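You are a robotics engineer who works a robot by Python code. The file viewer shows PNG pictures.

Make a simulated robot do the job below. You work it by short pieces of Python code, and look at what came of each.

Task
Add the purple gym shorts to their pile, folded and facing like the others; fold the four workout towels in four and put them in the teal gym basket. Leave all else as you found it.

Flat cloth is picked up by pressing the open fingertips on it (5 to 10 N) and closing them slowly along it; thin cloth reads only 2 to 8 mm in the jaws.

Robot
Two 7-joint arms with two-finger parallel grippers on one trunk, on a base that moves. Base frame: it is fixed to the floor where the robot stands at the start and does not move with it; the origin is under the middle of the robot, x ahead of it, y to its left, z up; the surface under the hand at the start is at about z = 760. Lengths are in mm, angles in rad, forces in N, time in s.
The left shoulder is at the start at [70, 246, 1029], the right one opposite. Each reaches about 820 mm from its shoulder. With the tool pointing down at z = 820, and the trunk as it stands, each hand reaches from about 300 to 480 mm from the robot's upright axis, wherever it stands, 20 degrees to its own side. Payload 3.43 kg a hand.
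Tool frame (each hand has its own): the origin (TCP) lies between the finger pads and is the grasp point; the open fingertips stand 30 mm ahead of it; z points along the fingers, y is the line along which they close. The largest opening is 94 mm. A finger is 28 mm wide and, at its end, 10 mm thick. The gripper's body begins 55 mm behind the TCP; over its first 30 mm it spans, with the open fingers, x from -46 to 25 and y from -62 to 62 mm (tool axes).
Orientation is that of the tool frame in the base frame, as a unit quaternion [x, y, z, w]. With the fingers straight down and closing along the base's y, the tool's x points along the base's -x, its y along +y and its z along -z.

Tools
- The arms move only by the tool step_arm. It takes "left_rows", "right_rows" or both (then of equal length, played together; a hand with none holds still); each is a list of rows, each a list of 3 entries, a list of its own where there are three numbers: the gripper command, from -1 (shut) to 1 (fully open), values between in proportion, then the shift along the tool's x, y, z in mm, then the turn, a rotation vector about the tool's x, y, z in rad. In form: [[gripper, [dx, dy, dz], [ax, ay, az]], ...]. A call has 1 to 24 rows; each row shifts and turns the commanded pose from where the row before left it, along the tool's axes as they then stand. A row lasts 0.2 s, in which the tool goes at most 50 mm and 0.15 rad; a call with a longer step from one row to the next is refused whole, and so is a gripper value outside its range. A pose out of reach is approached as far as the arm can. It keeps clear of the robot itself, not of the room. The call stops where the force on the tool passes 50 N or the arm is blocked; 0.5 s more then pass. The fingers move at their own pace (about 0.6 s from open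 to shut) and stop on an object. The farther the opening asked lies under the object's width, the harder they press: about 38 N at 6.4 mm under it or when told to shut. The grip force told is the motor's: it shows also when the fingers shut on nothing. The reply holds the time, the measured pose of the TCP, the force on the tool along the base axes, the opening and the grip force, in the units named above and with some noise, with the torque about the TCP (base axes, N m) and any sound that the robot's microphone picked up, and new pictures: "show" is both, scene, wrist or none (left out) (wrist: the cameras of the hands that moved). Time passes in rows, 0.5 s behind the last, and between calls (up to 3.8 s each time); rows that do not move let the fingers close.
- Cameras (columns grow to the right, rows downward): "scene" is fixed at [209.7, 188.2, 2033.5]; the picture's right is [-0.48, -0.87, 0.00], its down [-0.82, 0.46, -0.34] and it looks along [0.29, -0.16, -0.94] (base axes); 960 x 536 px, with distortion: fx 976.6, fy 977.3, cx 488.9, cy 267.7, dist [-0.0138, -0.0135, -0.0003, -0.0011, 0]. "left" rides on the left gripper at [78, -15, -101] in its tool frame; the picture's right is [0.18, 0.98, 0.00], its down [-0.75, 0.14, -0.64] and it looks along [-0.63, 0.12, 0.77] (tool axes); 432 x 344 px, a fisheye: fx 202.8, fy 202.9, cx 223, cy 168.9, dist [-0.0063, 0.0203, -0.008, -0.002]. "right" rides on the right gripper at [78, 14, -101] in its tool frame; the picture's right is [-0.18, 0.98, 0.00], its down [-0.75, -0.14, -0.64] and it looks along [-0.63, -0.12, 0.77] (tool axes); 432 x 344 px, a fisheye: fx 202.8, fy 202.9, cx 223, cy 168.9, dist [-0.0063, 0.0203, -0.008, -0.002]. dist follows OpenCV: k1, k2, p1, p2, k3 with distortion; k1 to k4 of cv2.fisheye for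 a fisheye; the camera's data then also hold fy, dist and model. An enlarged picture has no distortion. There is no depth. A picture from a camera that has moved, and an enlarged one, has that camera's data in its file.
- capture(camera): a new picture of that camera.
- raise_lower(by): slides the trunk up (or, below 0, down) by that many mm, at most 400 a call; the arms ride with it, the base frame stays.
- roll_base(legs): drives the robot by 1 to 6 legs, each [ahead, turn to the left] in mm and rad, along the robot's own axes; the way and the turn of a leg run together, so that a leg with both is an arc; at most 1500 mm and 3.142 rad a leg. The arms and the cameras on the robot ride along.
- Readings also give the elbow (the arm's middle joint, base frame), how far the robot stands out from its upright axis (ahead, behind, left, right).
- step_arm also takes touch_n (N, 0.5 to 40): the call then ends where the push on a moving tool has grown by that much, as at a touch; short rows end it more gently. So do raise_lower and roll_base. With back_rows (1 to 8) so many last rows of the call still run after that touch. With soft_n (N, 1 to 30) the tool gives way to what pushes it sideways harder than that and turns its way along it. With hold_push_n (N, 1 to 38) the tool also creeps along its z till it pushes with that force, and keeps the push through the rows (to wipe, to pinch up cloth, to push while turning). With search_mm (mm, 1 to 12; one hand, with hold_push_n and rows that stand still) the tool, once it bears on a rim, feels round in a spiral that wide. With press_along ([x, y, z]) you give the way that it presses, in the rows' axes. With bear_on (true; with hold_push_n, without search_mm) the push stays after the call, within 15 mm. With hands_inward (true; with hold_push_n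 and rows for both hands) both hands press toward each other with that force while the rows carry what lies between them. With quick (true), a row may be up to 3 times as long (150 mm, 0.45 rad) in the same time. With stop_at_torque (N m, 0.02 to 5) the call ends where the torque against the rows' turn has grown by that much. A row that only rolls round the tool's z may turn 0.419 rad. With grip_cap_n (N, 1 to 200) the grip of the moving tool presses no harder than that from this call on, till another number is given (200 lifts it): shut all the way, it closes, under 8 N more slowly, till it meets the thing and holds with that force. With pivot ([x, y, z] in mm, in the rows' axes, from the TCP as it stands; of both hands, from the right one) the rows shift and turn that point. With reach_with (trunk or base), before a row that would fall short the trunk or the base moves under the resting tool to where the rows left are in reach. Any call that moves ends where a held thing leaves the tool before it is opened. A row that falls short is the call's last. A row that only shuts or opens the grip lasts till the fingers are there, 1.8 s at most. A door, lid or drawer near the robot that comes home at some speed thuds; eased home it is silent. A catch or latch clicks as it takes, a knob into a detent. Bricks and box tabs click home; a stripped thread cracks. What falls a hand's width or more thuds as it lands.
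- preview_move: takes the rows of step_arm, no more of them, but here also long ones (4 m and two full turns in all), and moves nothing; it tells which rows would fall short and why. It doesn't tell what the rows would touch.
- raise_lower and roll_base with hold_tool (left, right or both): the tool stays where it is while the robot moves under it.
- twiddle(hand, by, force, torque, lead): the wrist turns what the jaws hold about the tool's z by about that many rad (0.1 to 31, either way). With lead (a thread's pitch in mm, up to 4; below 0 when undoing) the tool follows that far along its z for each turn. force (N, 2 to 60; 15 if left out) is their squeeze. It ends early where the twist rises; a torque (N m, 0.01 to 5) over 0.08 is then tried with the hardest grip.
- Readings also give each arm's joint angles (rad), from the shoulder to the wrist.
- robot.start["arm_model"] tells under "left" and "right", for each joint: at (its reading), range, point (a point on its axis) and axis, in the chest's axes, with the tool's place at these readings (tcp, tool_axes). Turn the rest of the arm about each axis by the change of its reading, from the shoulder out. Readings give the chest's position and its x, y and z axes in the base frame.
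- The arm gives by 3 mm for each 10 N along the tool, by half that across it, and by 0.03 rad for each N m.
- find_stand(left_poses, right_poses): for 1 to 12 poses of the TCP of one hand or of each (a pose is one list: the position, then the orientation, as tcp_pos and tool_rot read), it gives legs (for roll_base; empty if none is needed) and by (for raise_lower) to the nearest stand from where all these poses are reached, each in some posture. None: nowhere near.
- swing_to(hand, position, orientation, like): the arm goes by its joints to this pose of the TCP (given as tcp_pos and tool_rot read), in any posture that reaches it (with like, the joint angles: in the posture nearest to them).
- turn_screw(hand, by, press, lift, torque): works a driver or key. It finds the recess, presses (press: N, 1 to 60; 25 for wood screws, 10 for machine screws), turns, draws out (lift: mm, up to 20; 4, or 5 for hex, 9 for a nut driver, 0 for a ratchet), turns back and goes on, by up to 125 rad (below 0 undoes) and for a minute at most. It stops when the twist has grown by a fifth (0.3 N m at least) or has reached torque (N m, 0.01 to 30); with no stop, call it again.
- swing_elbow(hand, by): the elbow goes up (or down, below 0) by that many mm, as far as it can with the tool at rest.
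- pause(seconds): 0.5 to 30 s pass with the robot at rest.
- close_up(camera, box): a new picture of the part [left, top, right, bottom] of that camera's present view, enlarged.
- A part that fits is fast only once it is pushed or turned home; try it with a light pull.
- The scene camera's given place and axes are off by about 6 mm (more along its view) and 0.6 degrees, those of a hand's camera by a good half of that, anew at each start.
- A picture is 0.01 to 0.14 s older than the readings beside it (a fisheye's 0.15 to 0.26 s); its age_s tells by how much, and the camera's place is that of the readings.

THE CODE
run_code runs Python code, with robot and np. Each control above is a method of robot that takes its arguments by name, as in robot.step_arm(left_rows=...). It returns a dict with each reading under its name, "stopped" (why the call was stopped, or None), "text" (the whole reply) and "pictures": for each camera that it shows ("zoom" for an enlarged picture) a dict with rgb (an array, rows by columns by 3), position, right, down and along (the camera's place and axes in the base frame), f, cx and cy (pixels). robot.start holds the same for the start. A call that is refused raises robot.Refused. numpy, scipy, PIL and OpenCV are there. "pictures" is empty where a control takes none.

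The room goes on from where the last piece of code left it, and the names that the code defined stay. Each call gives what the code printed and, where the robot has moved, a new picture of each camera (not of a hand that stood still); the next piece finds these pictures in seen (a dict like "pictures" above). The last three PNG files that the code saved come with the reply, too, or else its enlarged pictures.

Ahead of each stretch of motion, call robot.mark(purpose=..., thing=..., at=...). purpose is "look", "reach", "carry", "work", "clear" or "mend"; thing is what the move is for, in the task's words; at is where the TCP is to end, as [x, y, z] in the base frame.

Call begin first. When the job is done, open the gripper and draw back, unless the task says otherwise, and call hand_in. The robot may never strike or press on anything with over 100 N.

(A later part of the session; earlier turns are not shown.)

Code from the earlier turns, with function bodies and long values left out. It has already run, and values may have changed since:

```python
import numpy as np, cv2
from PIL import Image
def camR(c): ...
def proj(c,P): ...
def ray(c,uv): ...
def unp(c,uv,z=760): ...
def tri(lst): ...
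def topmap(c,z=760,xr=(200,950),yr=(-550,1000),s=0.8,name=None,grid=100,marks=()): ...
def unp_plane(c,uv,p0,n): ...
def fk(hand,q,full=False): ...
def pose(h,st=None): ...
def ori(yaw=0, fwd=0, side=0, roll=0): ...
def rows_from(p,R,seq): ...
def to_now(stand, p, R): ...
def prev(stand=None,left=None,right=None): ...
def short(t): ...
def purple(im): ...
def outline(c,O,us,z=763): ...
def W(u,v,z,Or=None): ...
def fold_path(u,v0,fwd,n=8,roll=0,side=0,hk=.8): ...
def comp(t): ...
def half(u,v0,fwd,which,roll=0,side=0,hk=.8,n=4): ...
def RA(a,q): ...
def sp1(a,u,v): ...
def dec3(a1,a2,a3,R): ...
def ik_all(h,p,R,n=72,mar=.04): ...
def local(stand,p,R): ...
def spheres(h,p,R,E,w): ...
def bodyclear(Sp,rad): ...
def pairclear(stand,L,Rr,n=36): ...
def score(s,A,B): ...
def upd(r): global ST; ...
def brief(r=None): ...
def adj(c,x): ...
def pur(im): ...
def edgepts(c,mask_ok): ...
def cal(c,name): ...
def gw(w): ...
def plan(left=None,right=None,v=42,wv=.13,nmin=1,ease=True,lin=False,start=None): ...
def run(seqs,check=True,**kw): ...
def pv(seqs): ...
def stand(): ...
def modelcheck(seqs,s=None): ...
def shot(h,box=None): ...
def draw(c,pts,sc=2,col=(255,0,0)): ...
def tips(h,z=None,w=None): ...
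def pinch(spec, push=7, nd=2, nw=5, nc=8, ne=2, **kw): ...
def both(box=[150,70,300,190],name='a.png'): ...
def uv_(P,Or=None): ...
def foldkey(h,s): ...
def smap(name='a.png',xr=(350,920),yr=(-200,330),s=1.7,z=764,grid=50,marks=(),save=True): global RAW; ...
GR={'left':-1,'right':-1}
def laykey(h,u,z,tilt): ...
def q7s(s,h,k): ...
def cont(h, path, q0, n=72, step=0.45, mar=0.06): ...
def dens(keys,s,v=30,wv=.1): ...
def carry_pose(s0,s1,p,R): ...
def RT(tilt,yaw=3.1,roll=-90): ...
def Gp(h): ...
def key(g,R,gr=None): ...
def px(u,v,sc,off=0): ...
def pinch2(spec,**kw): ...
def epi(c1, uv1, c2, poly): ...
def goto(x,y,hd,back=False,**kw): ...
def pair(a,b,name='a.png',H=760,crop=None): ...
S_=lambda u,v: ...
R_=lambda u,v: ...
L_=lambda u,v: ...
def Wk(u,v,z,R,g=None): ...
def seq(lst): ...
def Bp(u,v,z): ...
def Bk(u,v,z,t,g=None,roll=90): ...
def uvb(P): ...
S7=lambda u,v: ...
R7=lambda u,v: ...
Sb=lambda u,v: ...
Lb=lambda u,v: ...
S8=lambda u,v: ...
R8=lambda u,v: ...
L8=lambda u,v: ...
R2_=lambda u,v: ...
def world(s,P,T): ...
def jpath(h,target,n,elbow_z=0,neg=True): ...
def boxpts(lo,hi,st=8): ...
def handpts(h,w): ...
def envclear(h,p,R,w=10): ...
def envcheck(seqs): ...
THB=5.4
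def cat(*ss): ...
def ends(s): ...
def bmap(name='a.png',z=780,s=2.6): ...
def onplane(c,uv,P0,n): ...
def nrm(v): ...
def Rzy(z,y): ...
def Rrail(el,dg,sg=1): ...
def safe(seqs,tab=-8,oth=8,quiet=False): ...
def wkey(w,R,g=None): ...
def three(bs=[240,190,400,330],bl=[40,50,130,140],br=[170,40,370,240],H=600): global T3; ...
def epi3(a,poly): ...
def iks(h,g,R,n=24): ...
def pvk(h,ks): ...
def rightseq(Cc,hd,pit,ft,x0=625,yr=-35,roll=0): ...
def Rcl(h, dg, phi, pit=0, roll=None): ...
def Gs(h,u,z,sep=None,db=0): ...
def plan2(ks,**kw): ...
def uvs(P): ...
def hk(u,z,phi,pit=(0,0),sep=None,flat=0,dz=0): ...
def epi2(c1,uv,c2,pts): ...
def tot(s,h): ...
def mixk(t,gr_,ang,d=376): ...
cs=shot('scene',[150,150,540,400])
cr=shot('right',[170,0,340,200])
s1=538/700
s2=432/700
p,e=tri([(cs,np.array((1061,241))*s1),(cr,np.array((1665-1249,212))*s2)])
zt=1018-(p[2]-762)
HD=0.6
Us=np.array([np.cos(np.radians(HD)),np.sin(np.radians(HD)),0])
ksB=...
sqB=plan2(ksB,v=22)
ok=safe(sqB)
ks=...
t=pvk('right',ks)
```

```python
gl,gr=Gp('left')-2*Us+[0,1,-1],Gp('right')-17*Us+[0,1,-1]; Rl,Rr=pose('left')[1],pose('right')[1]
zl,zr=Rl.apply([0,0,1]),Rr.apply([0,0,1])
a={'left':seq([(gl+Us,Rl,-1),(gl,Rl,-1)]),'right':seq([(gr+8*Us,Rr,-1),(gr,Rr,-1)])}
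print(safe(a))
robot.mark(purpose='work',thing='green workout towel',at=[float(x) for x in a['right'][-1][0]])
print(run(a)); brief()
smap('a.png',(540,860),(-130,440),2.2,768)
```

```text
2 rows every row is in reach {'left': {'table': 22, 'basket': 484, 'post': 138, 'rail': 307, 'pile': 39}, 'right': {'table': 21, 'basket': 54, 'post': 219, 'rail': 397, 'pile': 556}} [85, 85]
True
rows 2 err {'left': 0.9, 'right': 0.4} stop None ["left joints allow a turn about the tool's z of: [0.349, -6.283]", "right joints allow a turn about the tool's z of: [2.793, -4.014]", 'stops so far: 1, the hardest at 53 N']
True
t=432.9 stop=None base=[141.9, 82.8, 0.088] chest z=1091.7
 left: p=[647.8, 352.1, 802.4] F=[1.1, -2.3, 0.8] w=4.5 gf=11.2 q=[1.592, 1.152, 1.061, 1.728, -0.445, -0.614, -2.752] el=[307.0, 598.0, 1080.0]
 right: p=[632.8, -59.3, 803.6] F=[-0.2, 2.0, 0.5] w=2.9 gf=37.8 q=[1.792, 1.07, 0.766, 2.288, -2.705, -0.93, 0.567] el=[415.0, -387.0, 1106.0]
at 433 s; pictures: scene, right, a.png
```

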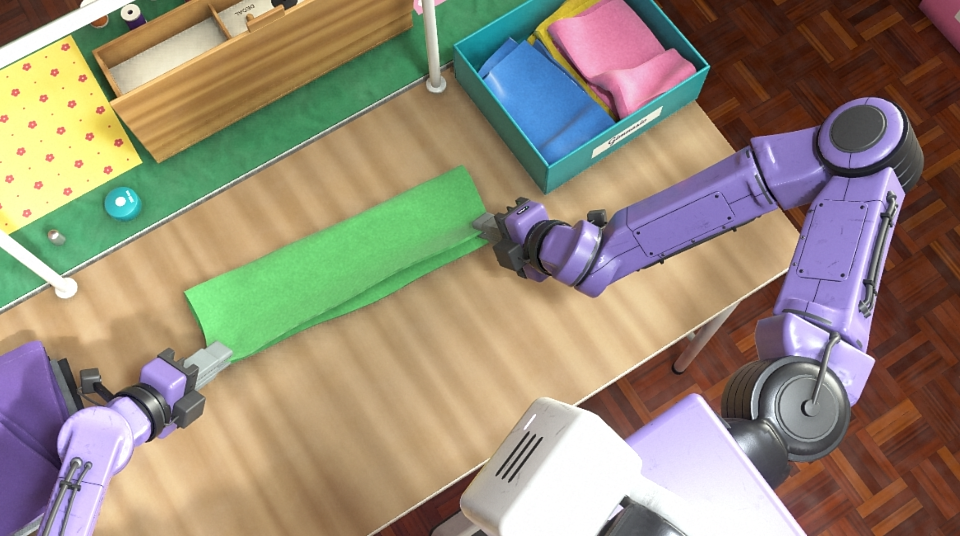

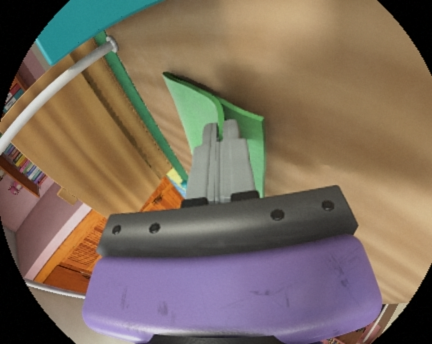

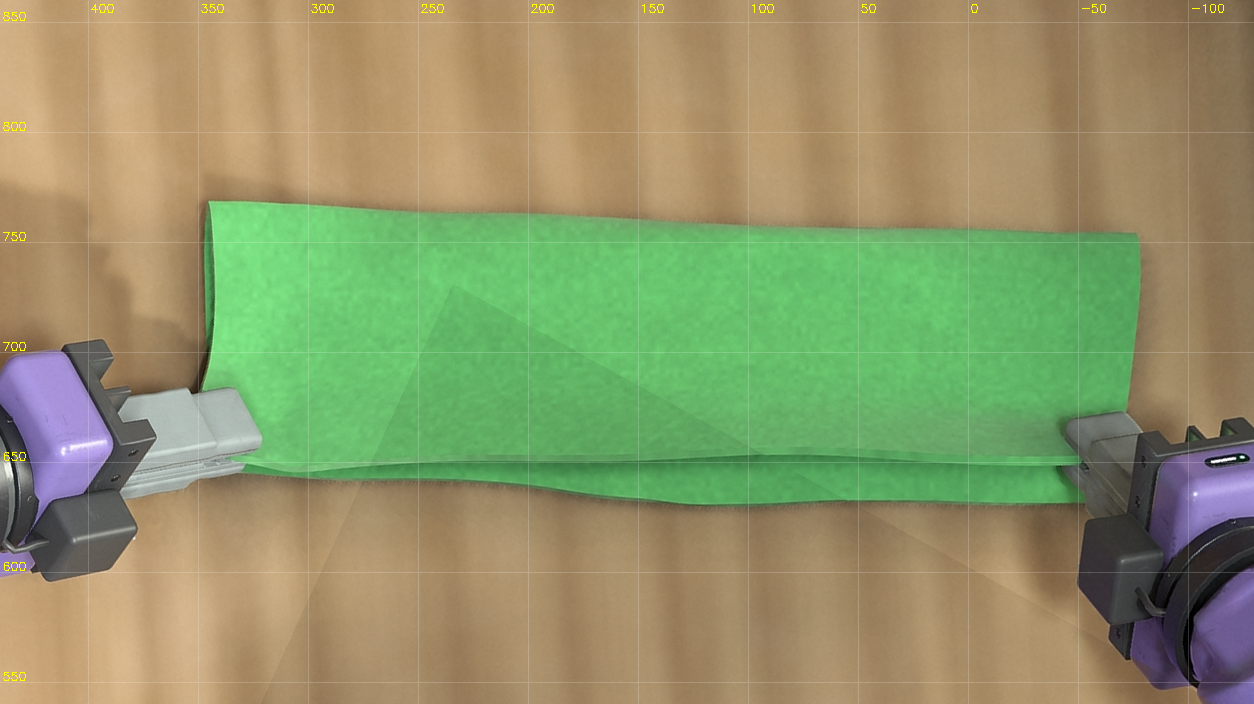

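```python
gl,gr=Gp('left'),Gp('right'); Rl,Rr=pose('left')[1],pose('right')[1]
pc=np.array([704.,134.,0]); Rp=ori(-1.5)
a={'left':seq([(gl,Rl,14),(gl,Rl,14),(gl-10*zl+[0,0,-2],Rl,14),(gl-30*zl+[0,0,-4],Rl,14)]),
   'right':seq([(gr,Rr,13),(gr,Rr,13),(gr-10*zr+[0,0,-2],Rr,13),(gr-28*zr+[0,0,-4],Rr,13)])}
G0=dict(GR); GR.update(left=gw(14),right=gw(13))
b=plan(left=[key([635,380,840],RT(52,-60,-85),gw(30)),key([600,400,895],RT(50,-58,-80),gw(55)),key([570,410,940],RT(48,-56,-75),gw(80))],
       right=[key([625,-50,850],RT(38,20,70),gw(25)),key([675,60,865],RT(18,12,30),gw(55)),key([pc[0],pc[1],805],Rp,gw(70))],v=38,start=ends(a))
GR.update(G0); sq1=cat(a,b)
if safe(sq1):
    robot.mark(purpose='reach',thing='green workout towel',at=[float(x) for x in sq1['right'][-1][0]])
    print(run(sq1)); brief()
    smap('a.png',(540,860),(-130,440),2.2,768)
```

```text
21 rows every row is in reach {'left': {'table': 16, 'basket': 479, 'post': 139, 'rail': 294, 'pile': 36}, 'right': {'table': 16, 'basket': 62, 'post': 212, 'rail': 168, 'pile': 339}} [85, 85, 89, 100, 110, 129, 144, 156, 165, 173, 169, 161, 154, 147, 140, 133, 126, 119, 112, 107, 104]
rows 21 err {'left': 0.5, 'right': 0.5} stop None ["left joints allow a turn about the tool's z of: [1.222, -4.887]", "right joints allow a turn about the tool's z of: [1.92, -4.712]", 'stops so far: 1, the hardest at 53 N']
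True
t=437.8 stop=None base=[141.9, 82.8, 0.088] chest z=1092.0
 left: p=[557.1, 428.7, 960.2] F=[1.2, -1.7, 0.1] w=78.7 gf=0.1 q=[1.986, 1.726, 1.175, 2.122, -0.724, -1.152, -1.827] el=[151.0, 620.0, 1074.0]
 right: p=[703.6, 134.2, 835.2] F=[-0.1, 0.3, 1.1] w=68.8 gf=0.0 q=[1.777, 0.07, 1.033, 1.159, -0.745, -1.408, 1.473] el=[521.0, -126.0, 1137.0]
at 438 s; pictures: scene, right, left, a.png
```

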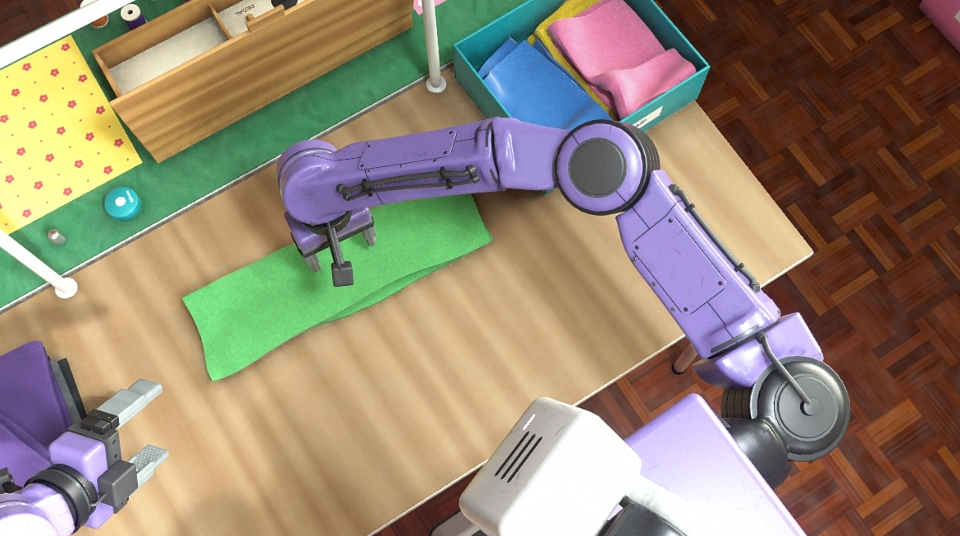

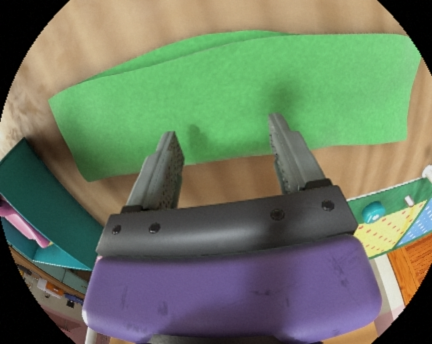

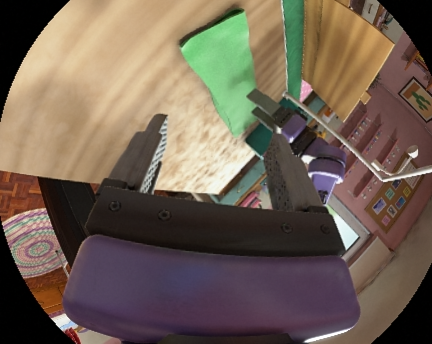

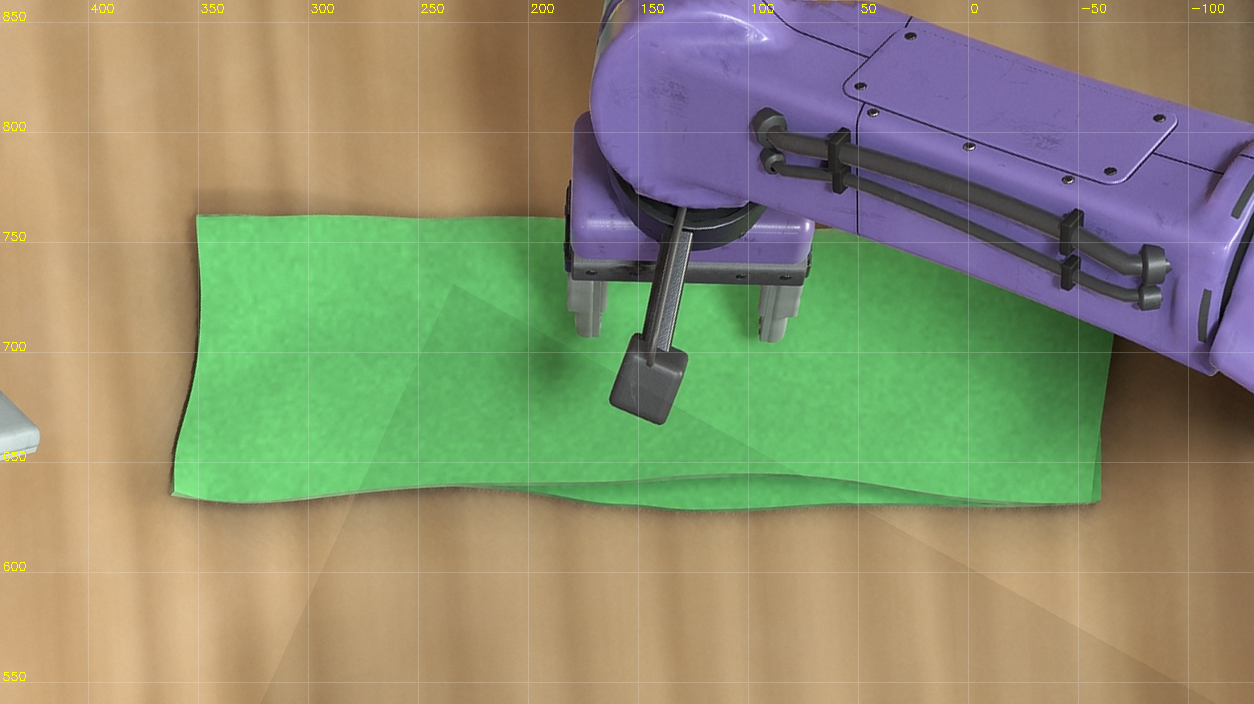

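```python
Rp=ori(-1)
robot.mark(purpose='reach',thing='green workout towel',at=[702,141,797])
pinch2({'right':([702,141,799],Rp,[0,0,0])},push=8); brief()
```

```text
rows 17 err {'right': 2.2} stop None ["right joints allow a turn about the tool's z of: [1.92, -4.538]", 'stops so far: 1, the hardest at 53 N']
t=441.9 stop=None base=[141.9, 82.8, 0.088] chest z=1092.1
 left: p=[556.2, 428.3, 961.1] F=[0.5, -1.9, -0.1] w=78.7 gf=0.0 q=[1.986, 1.726, 1.175, 2.122, -0.723, -1.154, -1.826] el=[151.0, 620.0, 1075.0]
 right: p=[702.3, 142.0, 797.1] F=[-0.7, 1.5, 7.5] w=11.5 gf=38.2 q=[1.707, 0.012, 0.99, 1.087, -0.768, -1.344, 1.429] el=[521.0, -110.0, 1115.0]
at 442 s; pictures: scene, right
```

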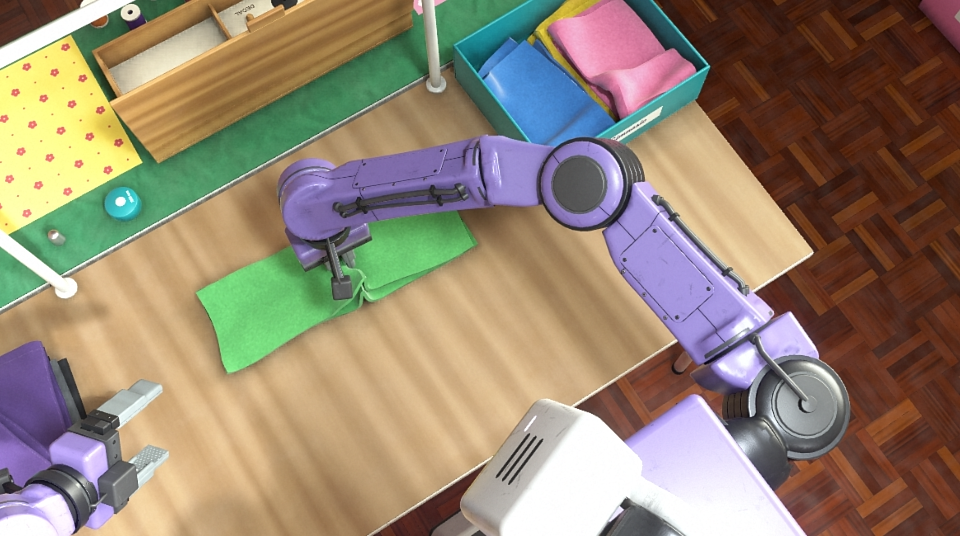

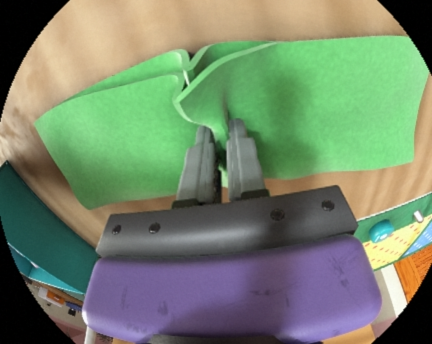

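```python
vg=-65
sq=plan(right=[key([702,142,800],Rp),key([700,138,930],Rp),key([692,100,1015],RT(3,102,-90)),key([700,-45,1062],RT(0,150,-90)),Bk(120,vg,1068,28),Bk(228,vg,1068,50),Bk(300,vg,1060,67)],v=42)
print(safe(sq))
idx=np.linspace(0,len(sq['right'])-1,9).round().astype(int)[1:]
for tl in (70,62,55,48):
    ks=[sq['right'][i] for i in idx]+[Bk(295,vg,1012,68),Bk(238,vg,966,(68+tl)/2),Bk(200,vg,943,tl),Bk(160,vg,922,tl),Bk(130,vg,908,tl),Bk(100,vg,896,tl),Bk(80,vg,885,tl),Bk(62,vg,874,tl),Bk(54,vg,858,tl-8),Bk(20,vg,885,tl-8),Bk(-40,vg,950,35)]
    print(tl,pvk('right',ks))
```

```text
26 rows every row is in reach {'right': {'table': 43, 'basket': 187, 'post': 32, 'rail': 40, 'pile': 327}} [100, 102, 104, 104, 104, 109, 115, 120, 125, 129, 135, 140, 145, 151, 160, 170, 177, 183, 187, 188, 188, 185, 182, 179, 177, 175]
True
70 R[15,16] joint 3, 5 25.0
62 every row is in reach
55 every row is in reach
48 every row is in reach
at 442 s; pictures: scene
```

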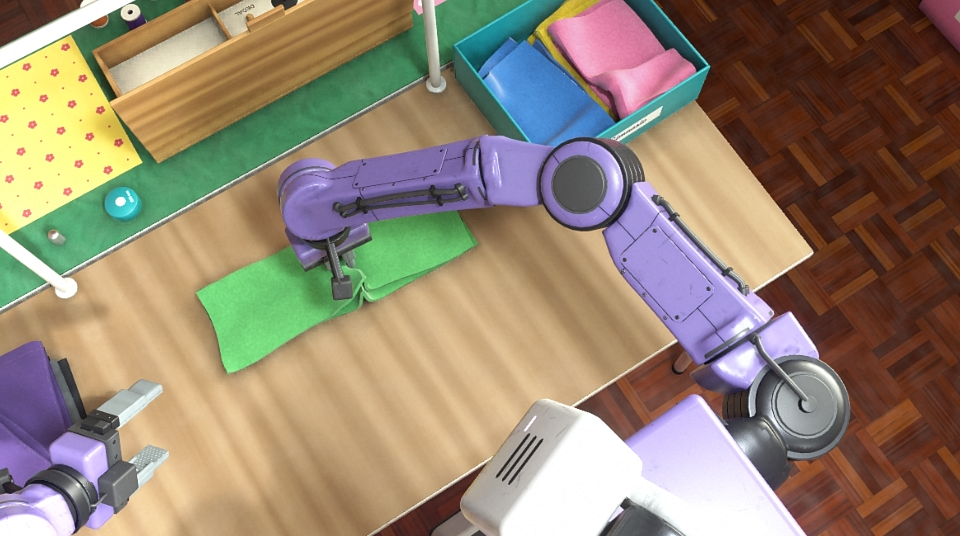

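```python
kk=[key([702,142,800],Rp),key([700,138,930],Rp),key([692,100,1015],RT(3,105,-90)),key([700,-45,1062],RT(0,150,-90)),Bk(120,vg,1068,28),Bk(228,vg,1068,50),Bk(298,vg,1060,66)]
s24=plan(right=kk,v=45,wv=.142); print(len(s24['right']))
if len(s24['right'])<=24: sq=s24
if safe(sq):
    robot.mark(purpose='carry',thing='green workout towel',at=[float(x) for x in sq['right'][-1][0]])
    print(run(sq)); brief()
```

```text
25
26 rows every row is in reach {'right': {'table': 43, 'basket': 187, 'post': 32, 'rail': 40, 'pile': 327}} [100, 102, 104, 104, 104, 109, 115, 120, 125, 129, 135, 140, 145, 151, 160, 170, 177, 183, 187, 188, 188, 185, 182, 179, 177, 175]
rows 13 err {'right': 2.0} stop None ["right joints allow a turn about the tool's z of: [3.316, -4.189]", 'stops so far: 1, the hardest at 53 N']
rows 13 err {'right': 0.8} stop None ["right joints allow a turn about the tool's z of: [3.84, -2.443]", 'stops so far: 1, the hardest at 53 N']
True
t=448.3 stop=None base=[141.9, 82.8, 0.088] chest z=1093.8
 left: p=[557.0, 428.0, 960.8] F=[0.6, -1.7, 0.7] w=78.7 gf=0.1 q=[1.984, 1.726, 1.171, 2.122, -0.726, -1.148, -1.829] el=[151.0, 620.0, 1076.0]
 right: p=[937.4, -196.3, 1071.3] F=[-1.6, 1.2, -0.1] w=8.3 gf=26.7 q=[1.578, 0.89, 1.716, 1.297, -2.012, -0.787, -0.71] el=[458.0, -345.0, 1100.0]
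at 448 s; pictures: scene, right
```

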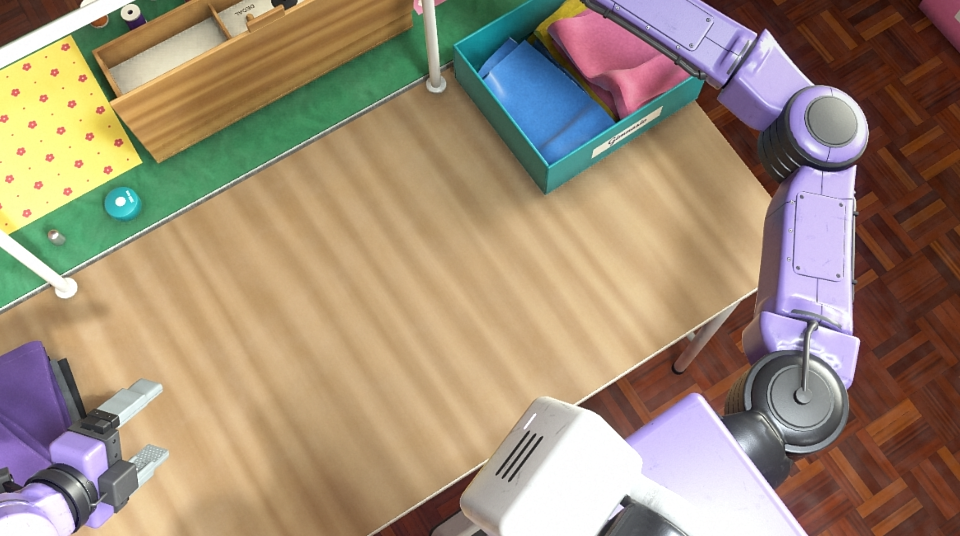

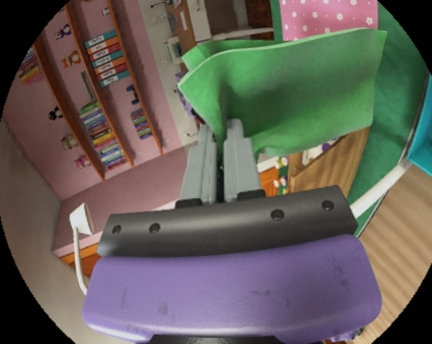

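```python
cs=shot('scene',[420,0,600,101]); c=shot('right',[160,0,430,200]); print(pair(cs,c,H=620))
```

```text
1106
at 450 s; pictures: a.png
```

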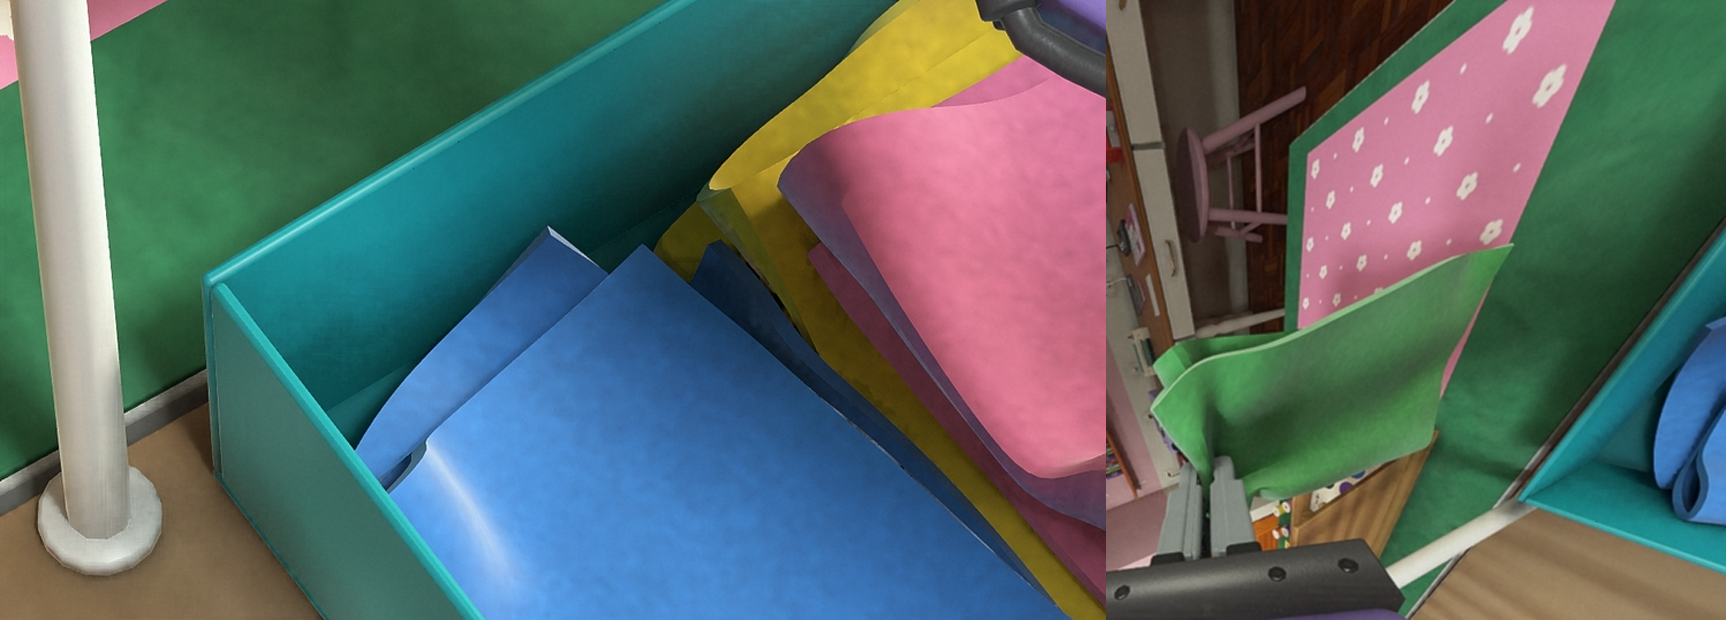

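```python
sqD=plan(right=[Bk(294,vg,1012,66),Bk(238,vg,966,64),Bk(160,vg,922,62),Bk(104,vg,896,62),Bk(66,vg,876,61)],v=26)
if safe(sqD):
    robot.mark(purpose='carry',thing='green workout towel',at=[float(x) for x in Bk(54,vg,858,54)[0]])
    print(run(sqD)); brief()
    cs=shot('scene',[450,20,650,170]); c=shot('right',[130,10,330,200]); print(pair(cs,c,H=680))
```

```text
14 rows every row is in reach {'right': {'table': 101, 'basket': 28, 'post': 33, 'rail': 63, 'pile': 701}} [176, 177, 178, 182, 188, 193, 196, 198, 189, 178, 168, 158, 150, 146]
rows 14 err {'right': 3.1} stop None ["right joints allow a turn about the tool's z of: [2.967, -2.967]", 'stops so far: 1, the hardest at 53 N']
True
t=453.9 stop=None base=[141.9, 82.8, 0.088] chest z=1092.0
 left: p=[557.0, 428.0, 960.8] F=[0.8, -1.5, -0.1] w=78.7 gf=0.1 q=[1.986, 1.726, 1.175, 2.122, -0.723, -1.154, -1.826] el=[151.0, 620.0, 1075.0]
 right: p=[705.7, -214.8, 888.9] F=[0.7, 1.2, -0.3] w=8.3 gf=26.4 q=[1.215, 1.539, 1.562, 2.224, -2.724, -0.805, 0.054] el=[298.0, -442.0, 1078.0]
1213
at 454 s; pictures: scene, right, a.png
```

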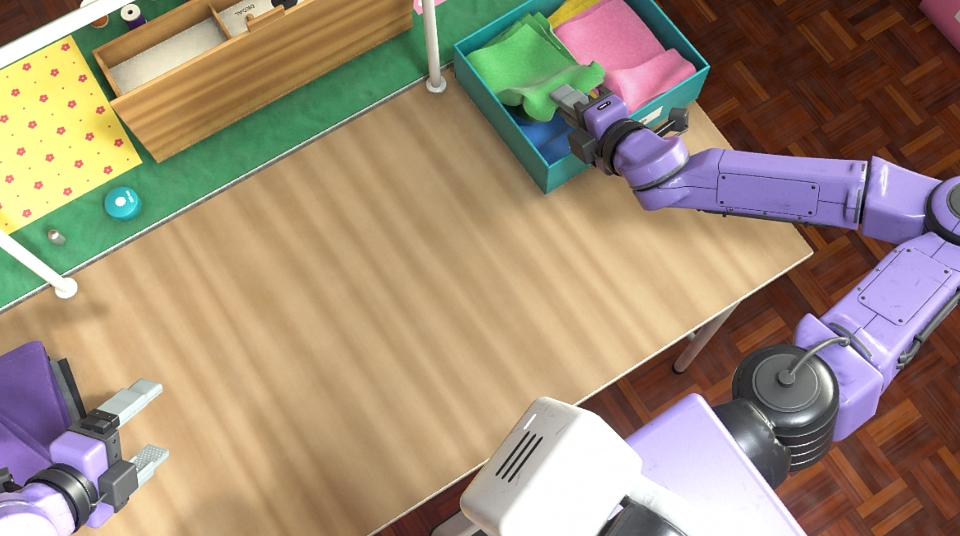

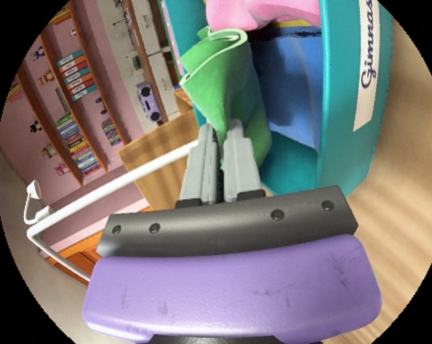

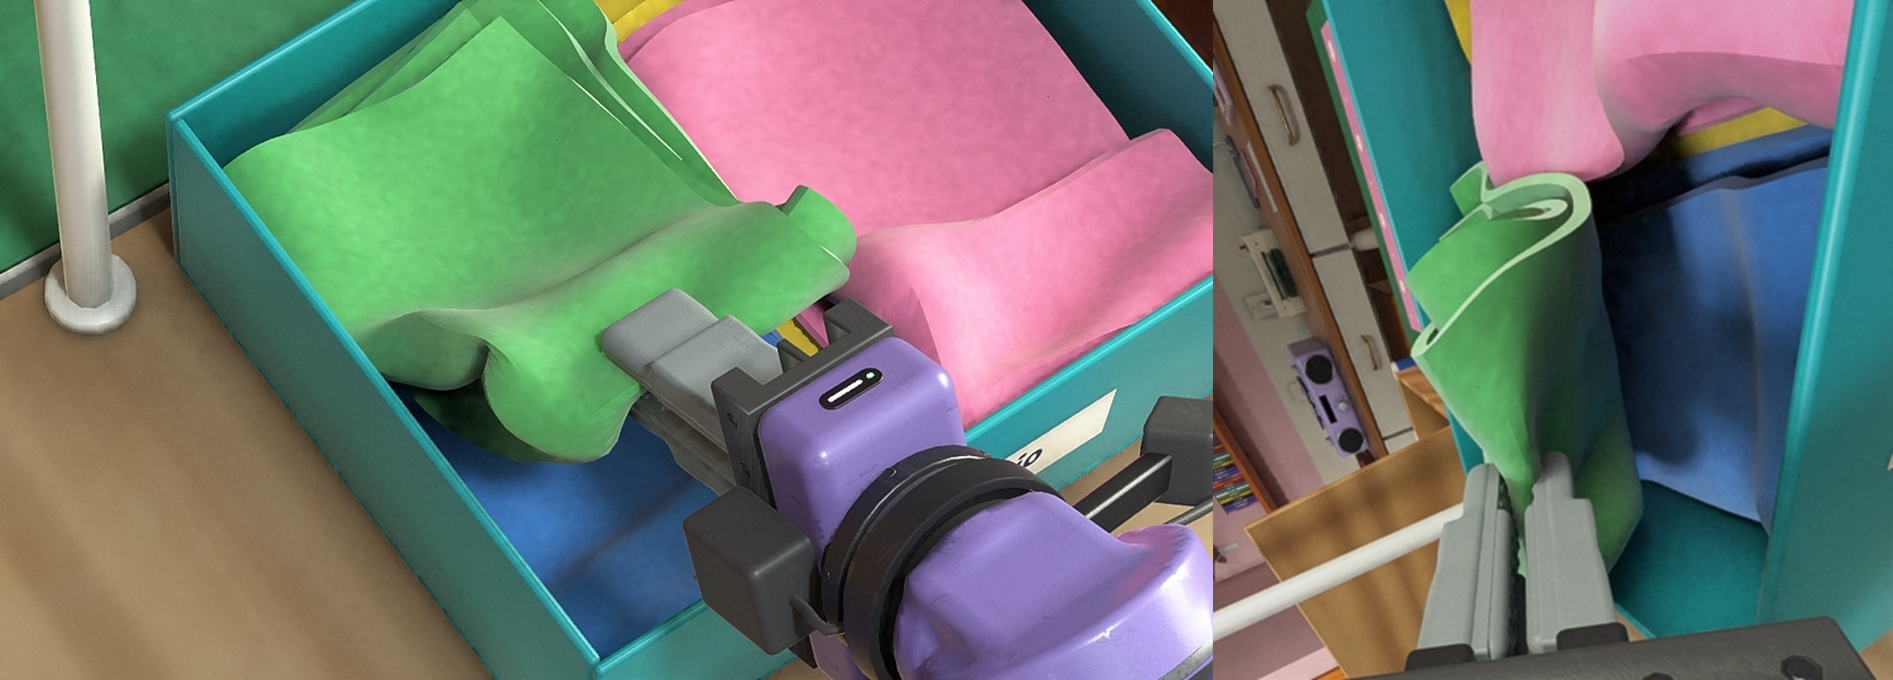

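```python
sq=plan(right=[Bk(54,vg,869,59),Bk(45,vg,860,55)],v=12,nmin=3,ease=False)
if safe(sq,oth=3):
    print(run(sq)); brief()
    cs=shot('scene',[450,10,650,160]); c=shot('right',[130,10,330,200]); print(pair(cs,c,H=680))
```

```text
3 rows every row is in reach {'right': {'table': 96, 'basket': 14, 'post': 189, 'rail': 318, 'pile': 702}} [145, 147, 149]
rows 3 err {'right': 0.7} stop None ["right joints allow a turn about the tool's z of: [2.967, -2.793]", 'stops so far: 1, the hardest at 53 N']
True
t=454.9 stop=None base=[141.9, 82.8, 0.088] chest z=1092.0
 left: p=[557.0, 428.0, 960.8] F=[0.7, -1.4, 0.2] w=78.7 gf=0.0 q=[1.986, 1.726, 1.175, 2.122, -0.723, -1.154, -1.826] el=[151.0, 620.0, 1075.0]
 right: p=[687.1, -219.3, 877.5] F=[0.0, 1.1, -0.2] w=8.3 gf=25.9 q=[1.232, 1.576, 1.56, 2.253, -2.517, -0.836, -0.094] el=[288.0, -444.0, 1082.0]
1213
at 455 s; pictures: scene, right, a.png
```

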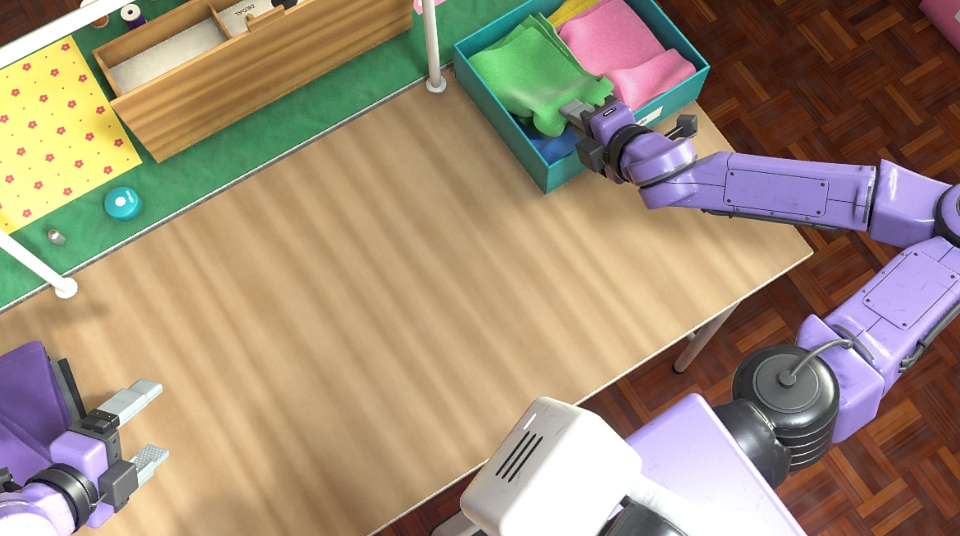

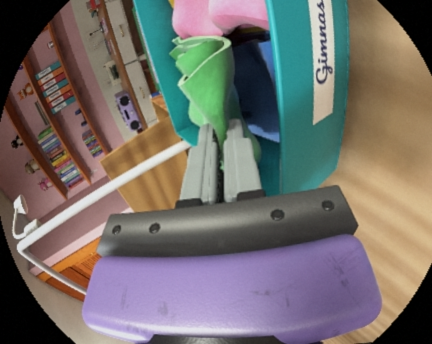

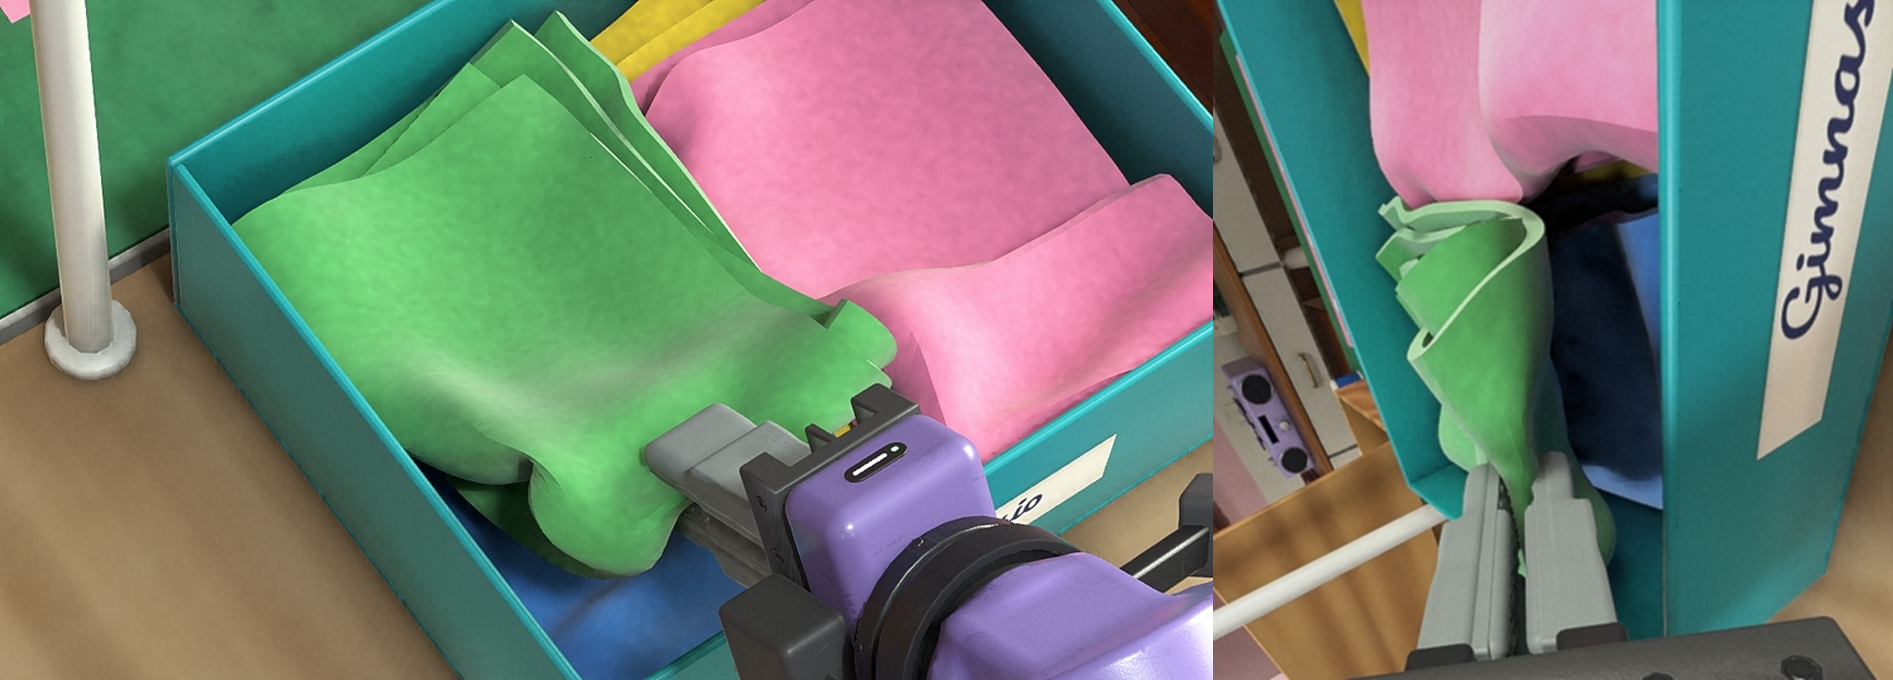

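```python
s1=538/680; s2=432/680
for a_,b_ in (((557,12),(1397,197)),((513,20),(1380,210)),((470,62),(1377,256)),((526,75),(1397,290))):
    p,e=tri([(cs,np.array(a_)*s1),(c,(np.array(b_)-[1213,0])*s2)]); print(uvb(p),e)
print(uvb(unp(cs,np.array([(620,575),(893,345)])*s1,850)))
```

```text
[[ 228.3 -148.7  797.1]] [5.4, 5.4]
[[ 234.  -139.7  802.4]] [1.1, 1.1]
[[ 224.9 -118.5  813.3]] [4.8, 4.8]
[[ 199.1 -114.1  824.8]] [6.4, 6.4]
[[  32.3  -33.5  850. ]
 [  49.1 -147.5  850. ]]
at 455 s; pictures: none, as the robot has not moved
```

```python
R1=RT(50,THB,90); z1=R1.apply([0,0,1]); g1=Bp(39,vg,862)
s={'right':seq([(Bp(42,vg,861),RT(52,THB,90),-1),(g1,R1,-1),(g1+[0,0,2],R1,20),(g1+[0,0,5],R1,28),(g1-10*z1+[0,0,5],R1,28),(g1-26*z1+[0,0,6],RT(48,THB,90),28),(g1-45*z1+[0,0,10],RT(45,THB,90),28),(Bp(-12,vg,930),RT(38,THB,90),34),(Bp(-25,vg,955),RT(30,THB,90),44),(Bp(-32,vg,968),RT(26,THB,90),50)])}
print([round(float(envclear('right',p,R,(g+1)*47)['basket']),1) for p,R,g in s['right']])
if safe(s,oth=3):
    robot.mark(purpose='clear',thing='green workout towel',at=[float(x) for x in s['right'][-1][0]])
    print(run(s)); brief()
    cs=shot('scene',[450,0,720,190]); c=shot('right',[110,0,300,180]); print(pair(cs,c,H=680))
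```

```text
[14.4, 14.0, 6.4, 6.3, 13.6, 30.6, 54.0, 91.4, 124.3, 141.0]
10 rows every row is in reach {'right': {'table': 95, 'basket': 6, 'post': 195, 'rail': 265, 'pile': 704}} [159, 166, 168, 171, 178, 195, 215, 215, 215, -16]
rows 10 err {'right': 0.7} stop None ["right joints allow a turn about the tool's z of: [3.316, -2.618]", 'stops so far: 1, the hardest at 53 N']
True
t=457.5 stop=None base=[141.9, 82.8, 0.088] chest z=1092.0
 left: p=[556.9, 428.0, 960.9] F=[0.9, -1.6, 0.3] w=78.7 gf=0.0 q=[1.986, 1.726, 1.175, 2.122, -0.723, -1.154, -1.826] el=[151.0, 620.0, 1075.0]
 right: p=[621.5, -224.9, 994.8] F=[0.0, 0.9, 0.2] w=50.6 gf=0.0 q=[1.522, 1.585, 1.864, 2.264, -1.185, -1.686, -0.368] el=[287.0, -445.0, 1099.0]
1213
at 458 s; pictures: scene, right, a.png
```

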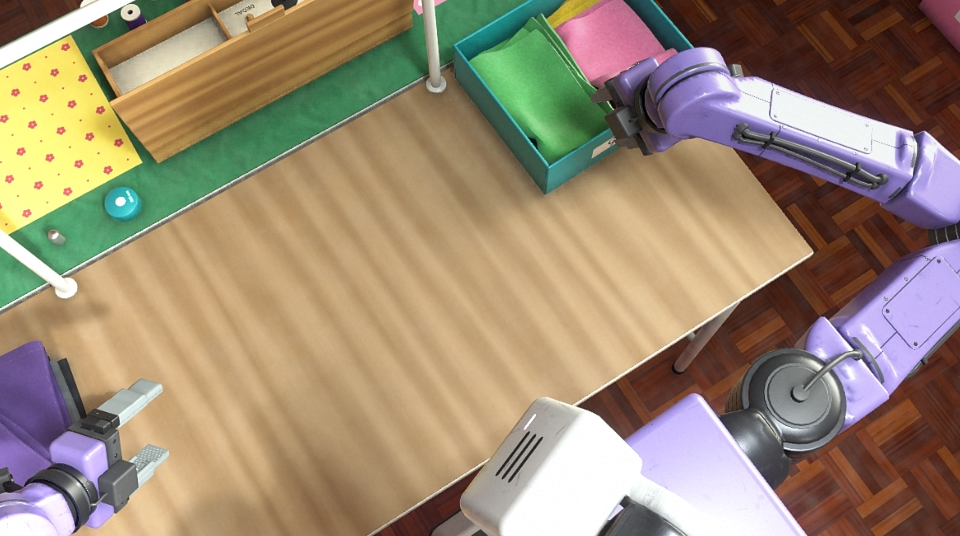

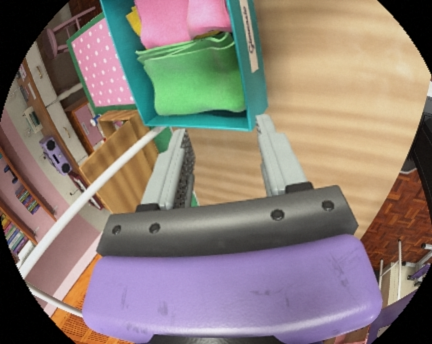

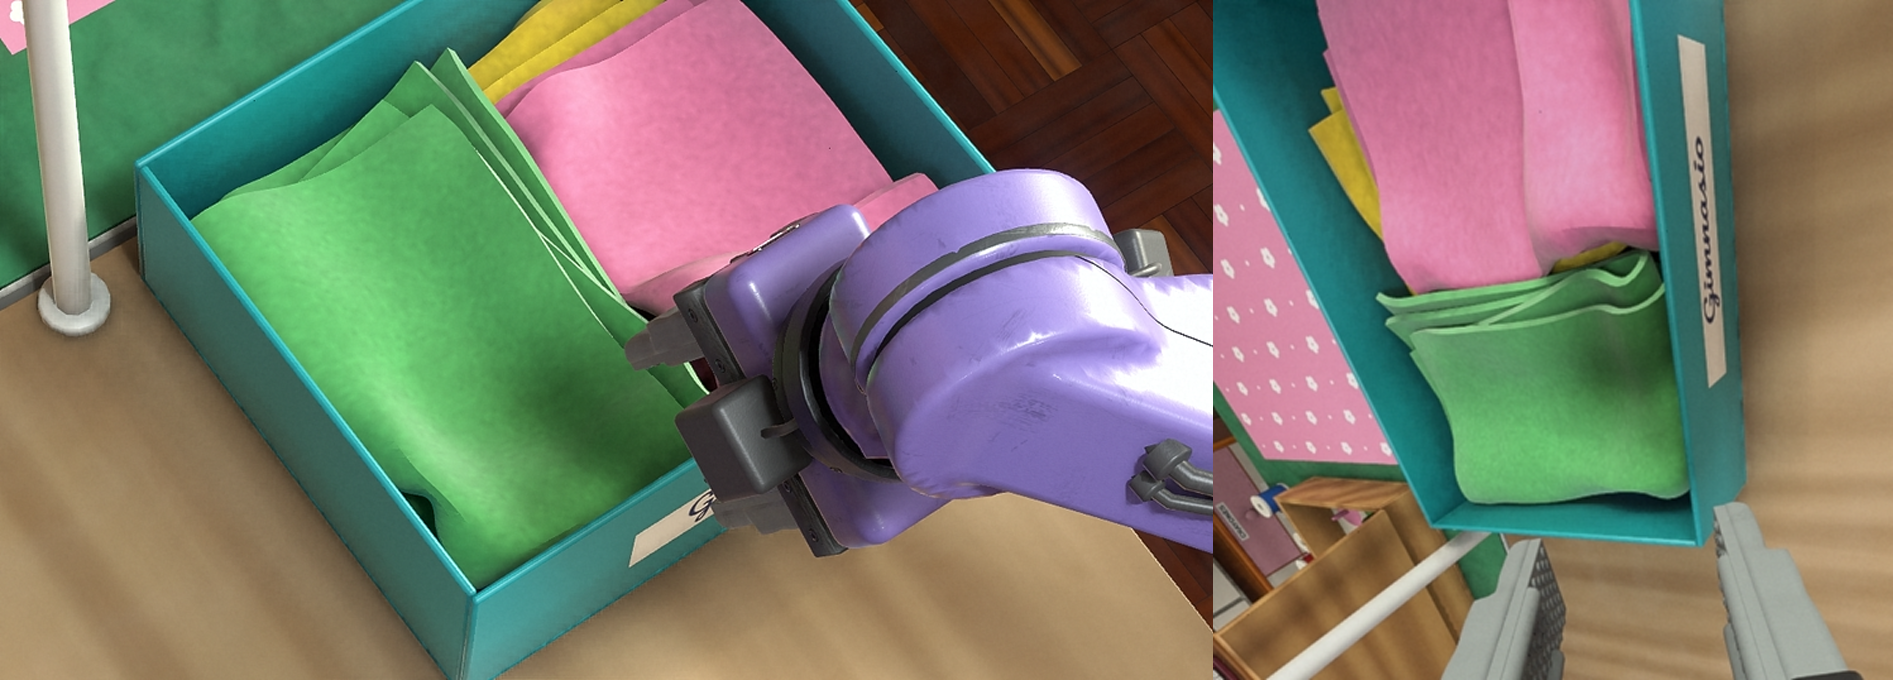

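```python
sq=plan(right=[key([545,-245,1000],RT(16,THB,90),1)],left=[key([545,405,975],RT(42,-52,-72),1)],v=30)
if safe(sq):
    robot.mark(purpose='clear',thing='teal gym basket',at=[float(x) for x in sq['right'][-1][0]])
    print(run(sq)); brief()
    cs=shot('scene',[440,0,730,200]); Image.fromarray(draw(cs,[],1.6)).save('a.png')
    cs2=shot('scene',[0,300,200,536]); Image.fromarray(draw(cs2,[],1.2)).save('b.png')
    st=robot.start['pictures']['scene']['rgb']; now=robot.capture(camera='scene')['pictures']['scene']['rgb']
    Image.fromarray(np.vstack([st,now])).save('c.png')
```

```text
5 rows every row is in reach {'left': {'table': 154, 'basket': 570, 'post': 251, 'rail': 303, 'pile': 122}, 'right': {'table': 211, 'basket': 150, 'post': 245, 'rail': 270, 'pile': 744}} [215, 216, 215, 215, 215]
rows 5 err {'left': 0.2, 'right': 0.6} stop None ["left joints allow a turn about the tool's z of: [1.571, -4.538]", "right joints allow a turn about the tool's z of: [3.316, -2.793]", 'stops so far: 1, the hardest at 53 N']
True
t=459.0 stop=None base=[142.0, 82.8, 0.088] chest z=1091.8
 left: p=[532.5, 421.0, 997.3] F=[1.2, -1.7, -0.1] w=92.5 gf=0.0 q=[2.018, 1.77, 1.312, 2.236, -0.773, -1.333, -1.447] el=[140.0, 618.0, 1073.0]
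 right: p=[536.5, -245.3, 1028.7] F=[0.0, 0.3, 0.8] w=94.0 gf=0.0 q=[1.496, 1.761, 2.077, 2.377, -0.754, -2.0, -0.272] el=[234.0, -449.0, 1108.0]
at 459 s; pictures: scene, right, left, a.png, b.png, c.png
```

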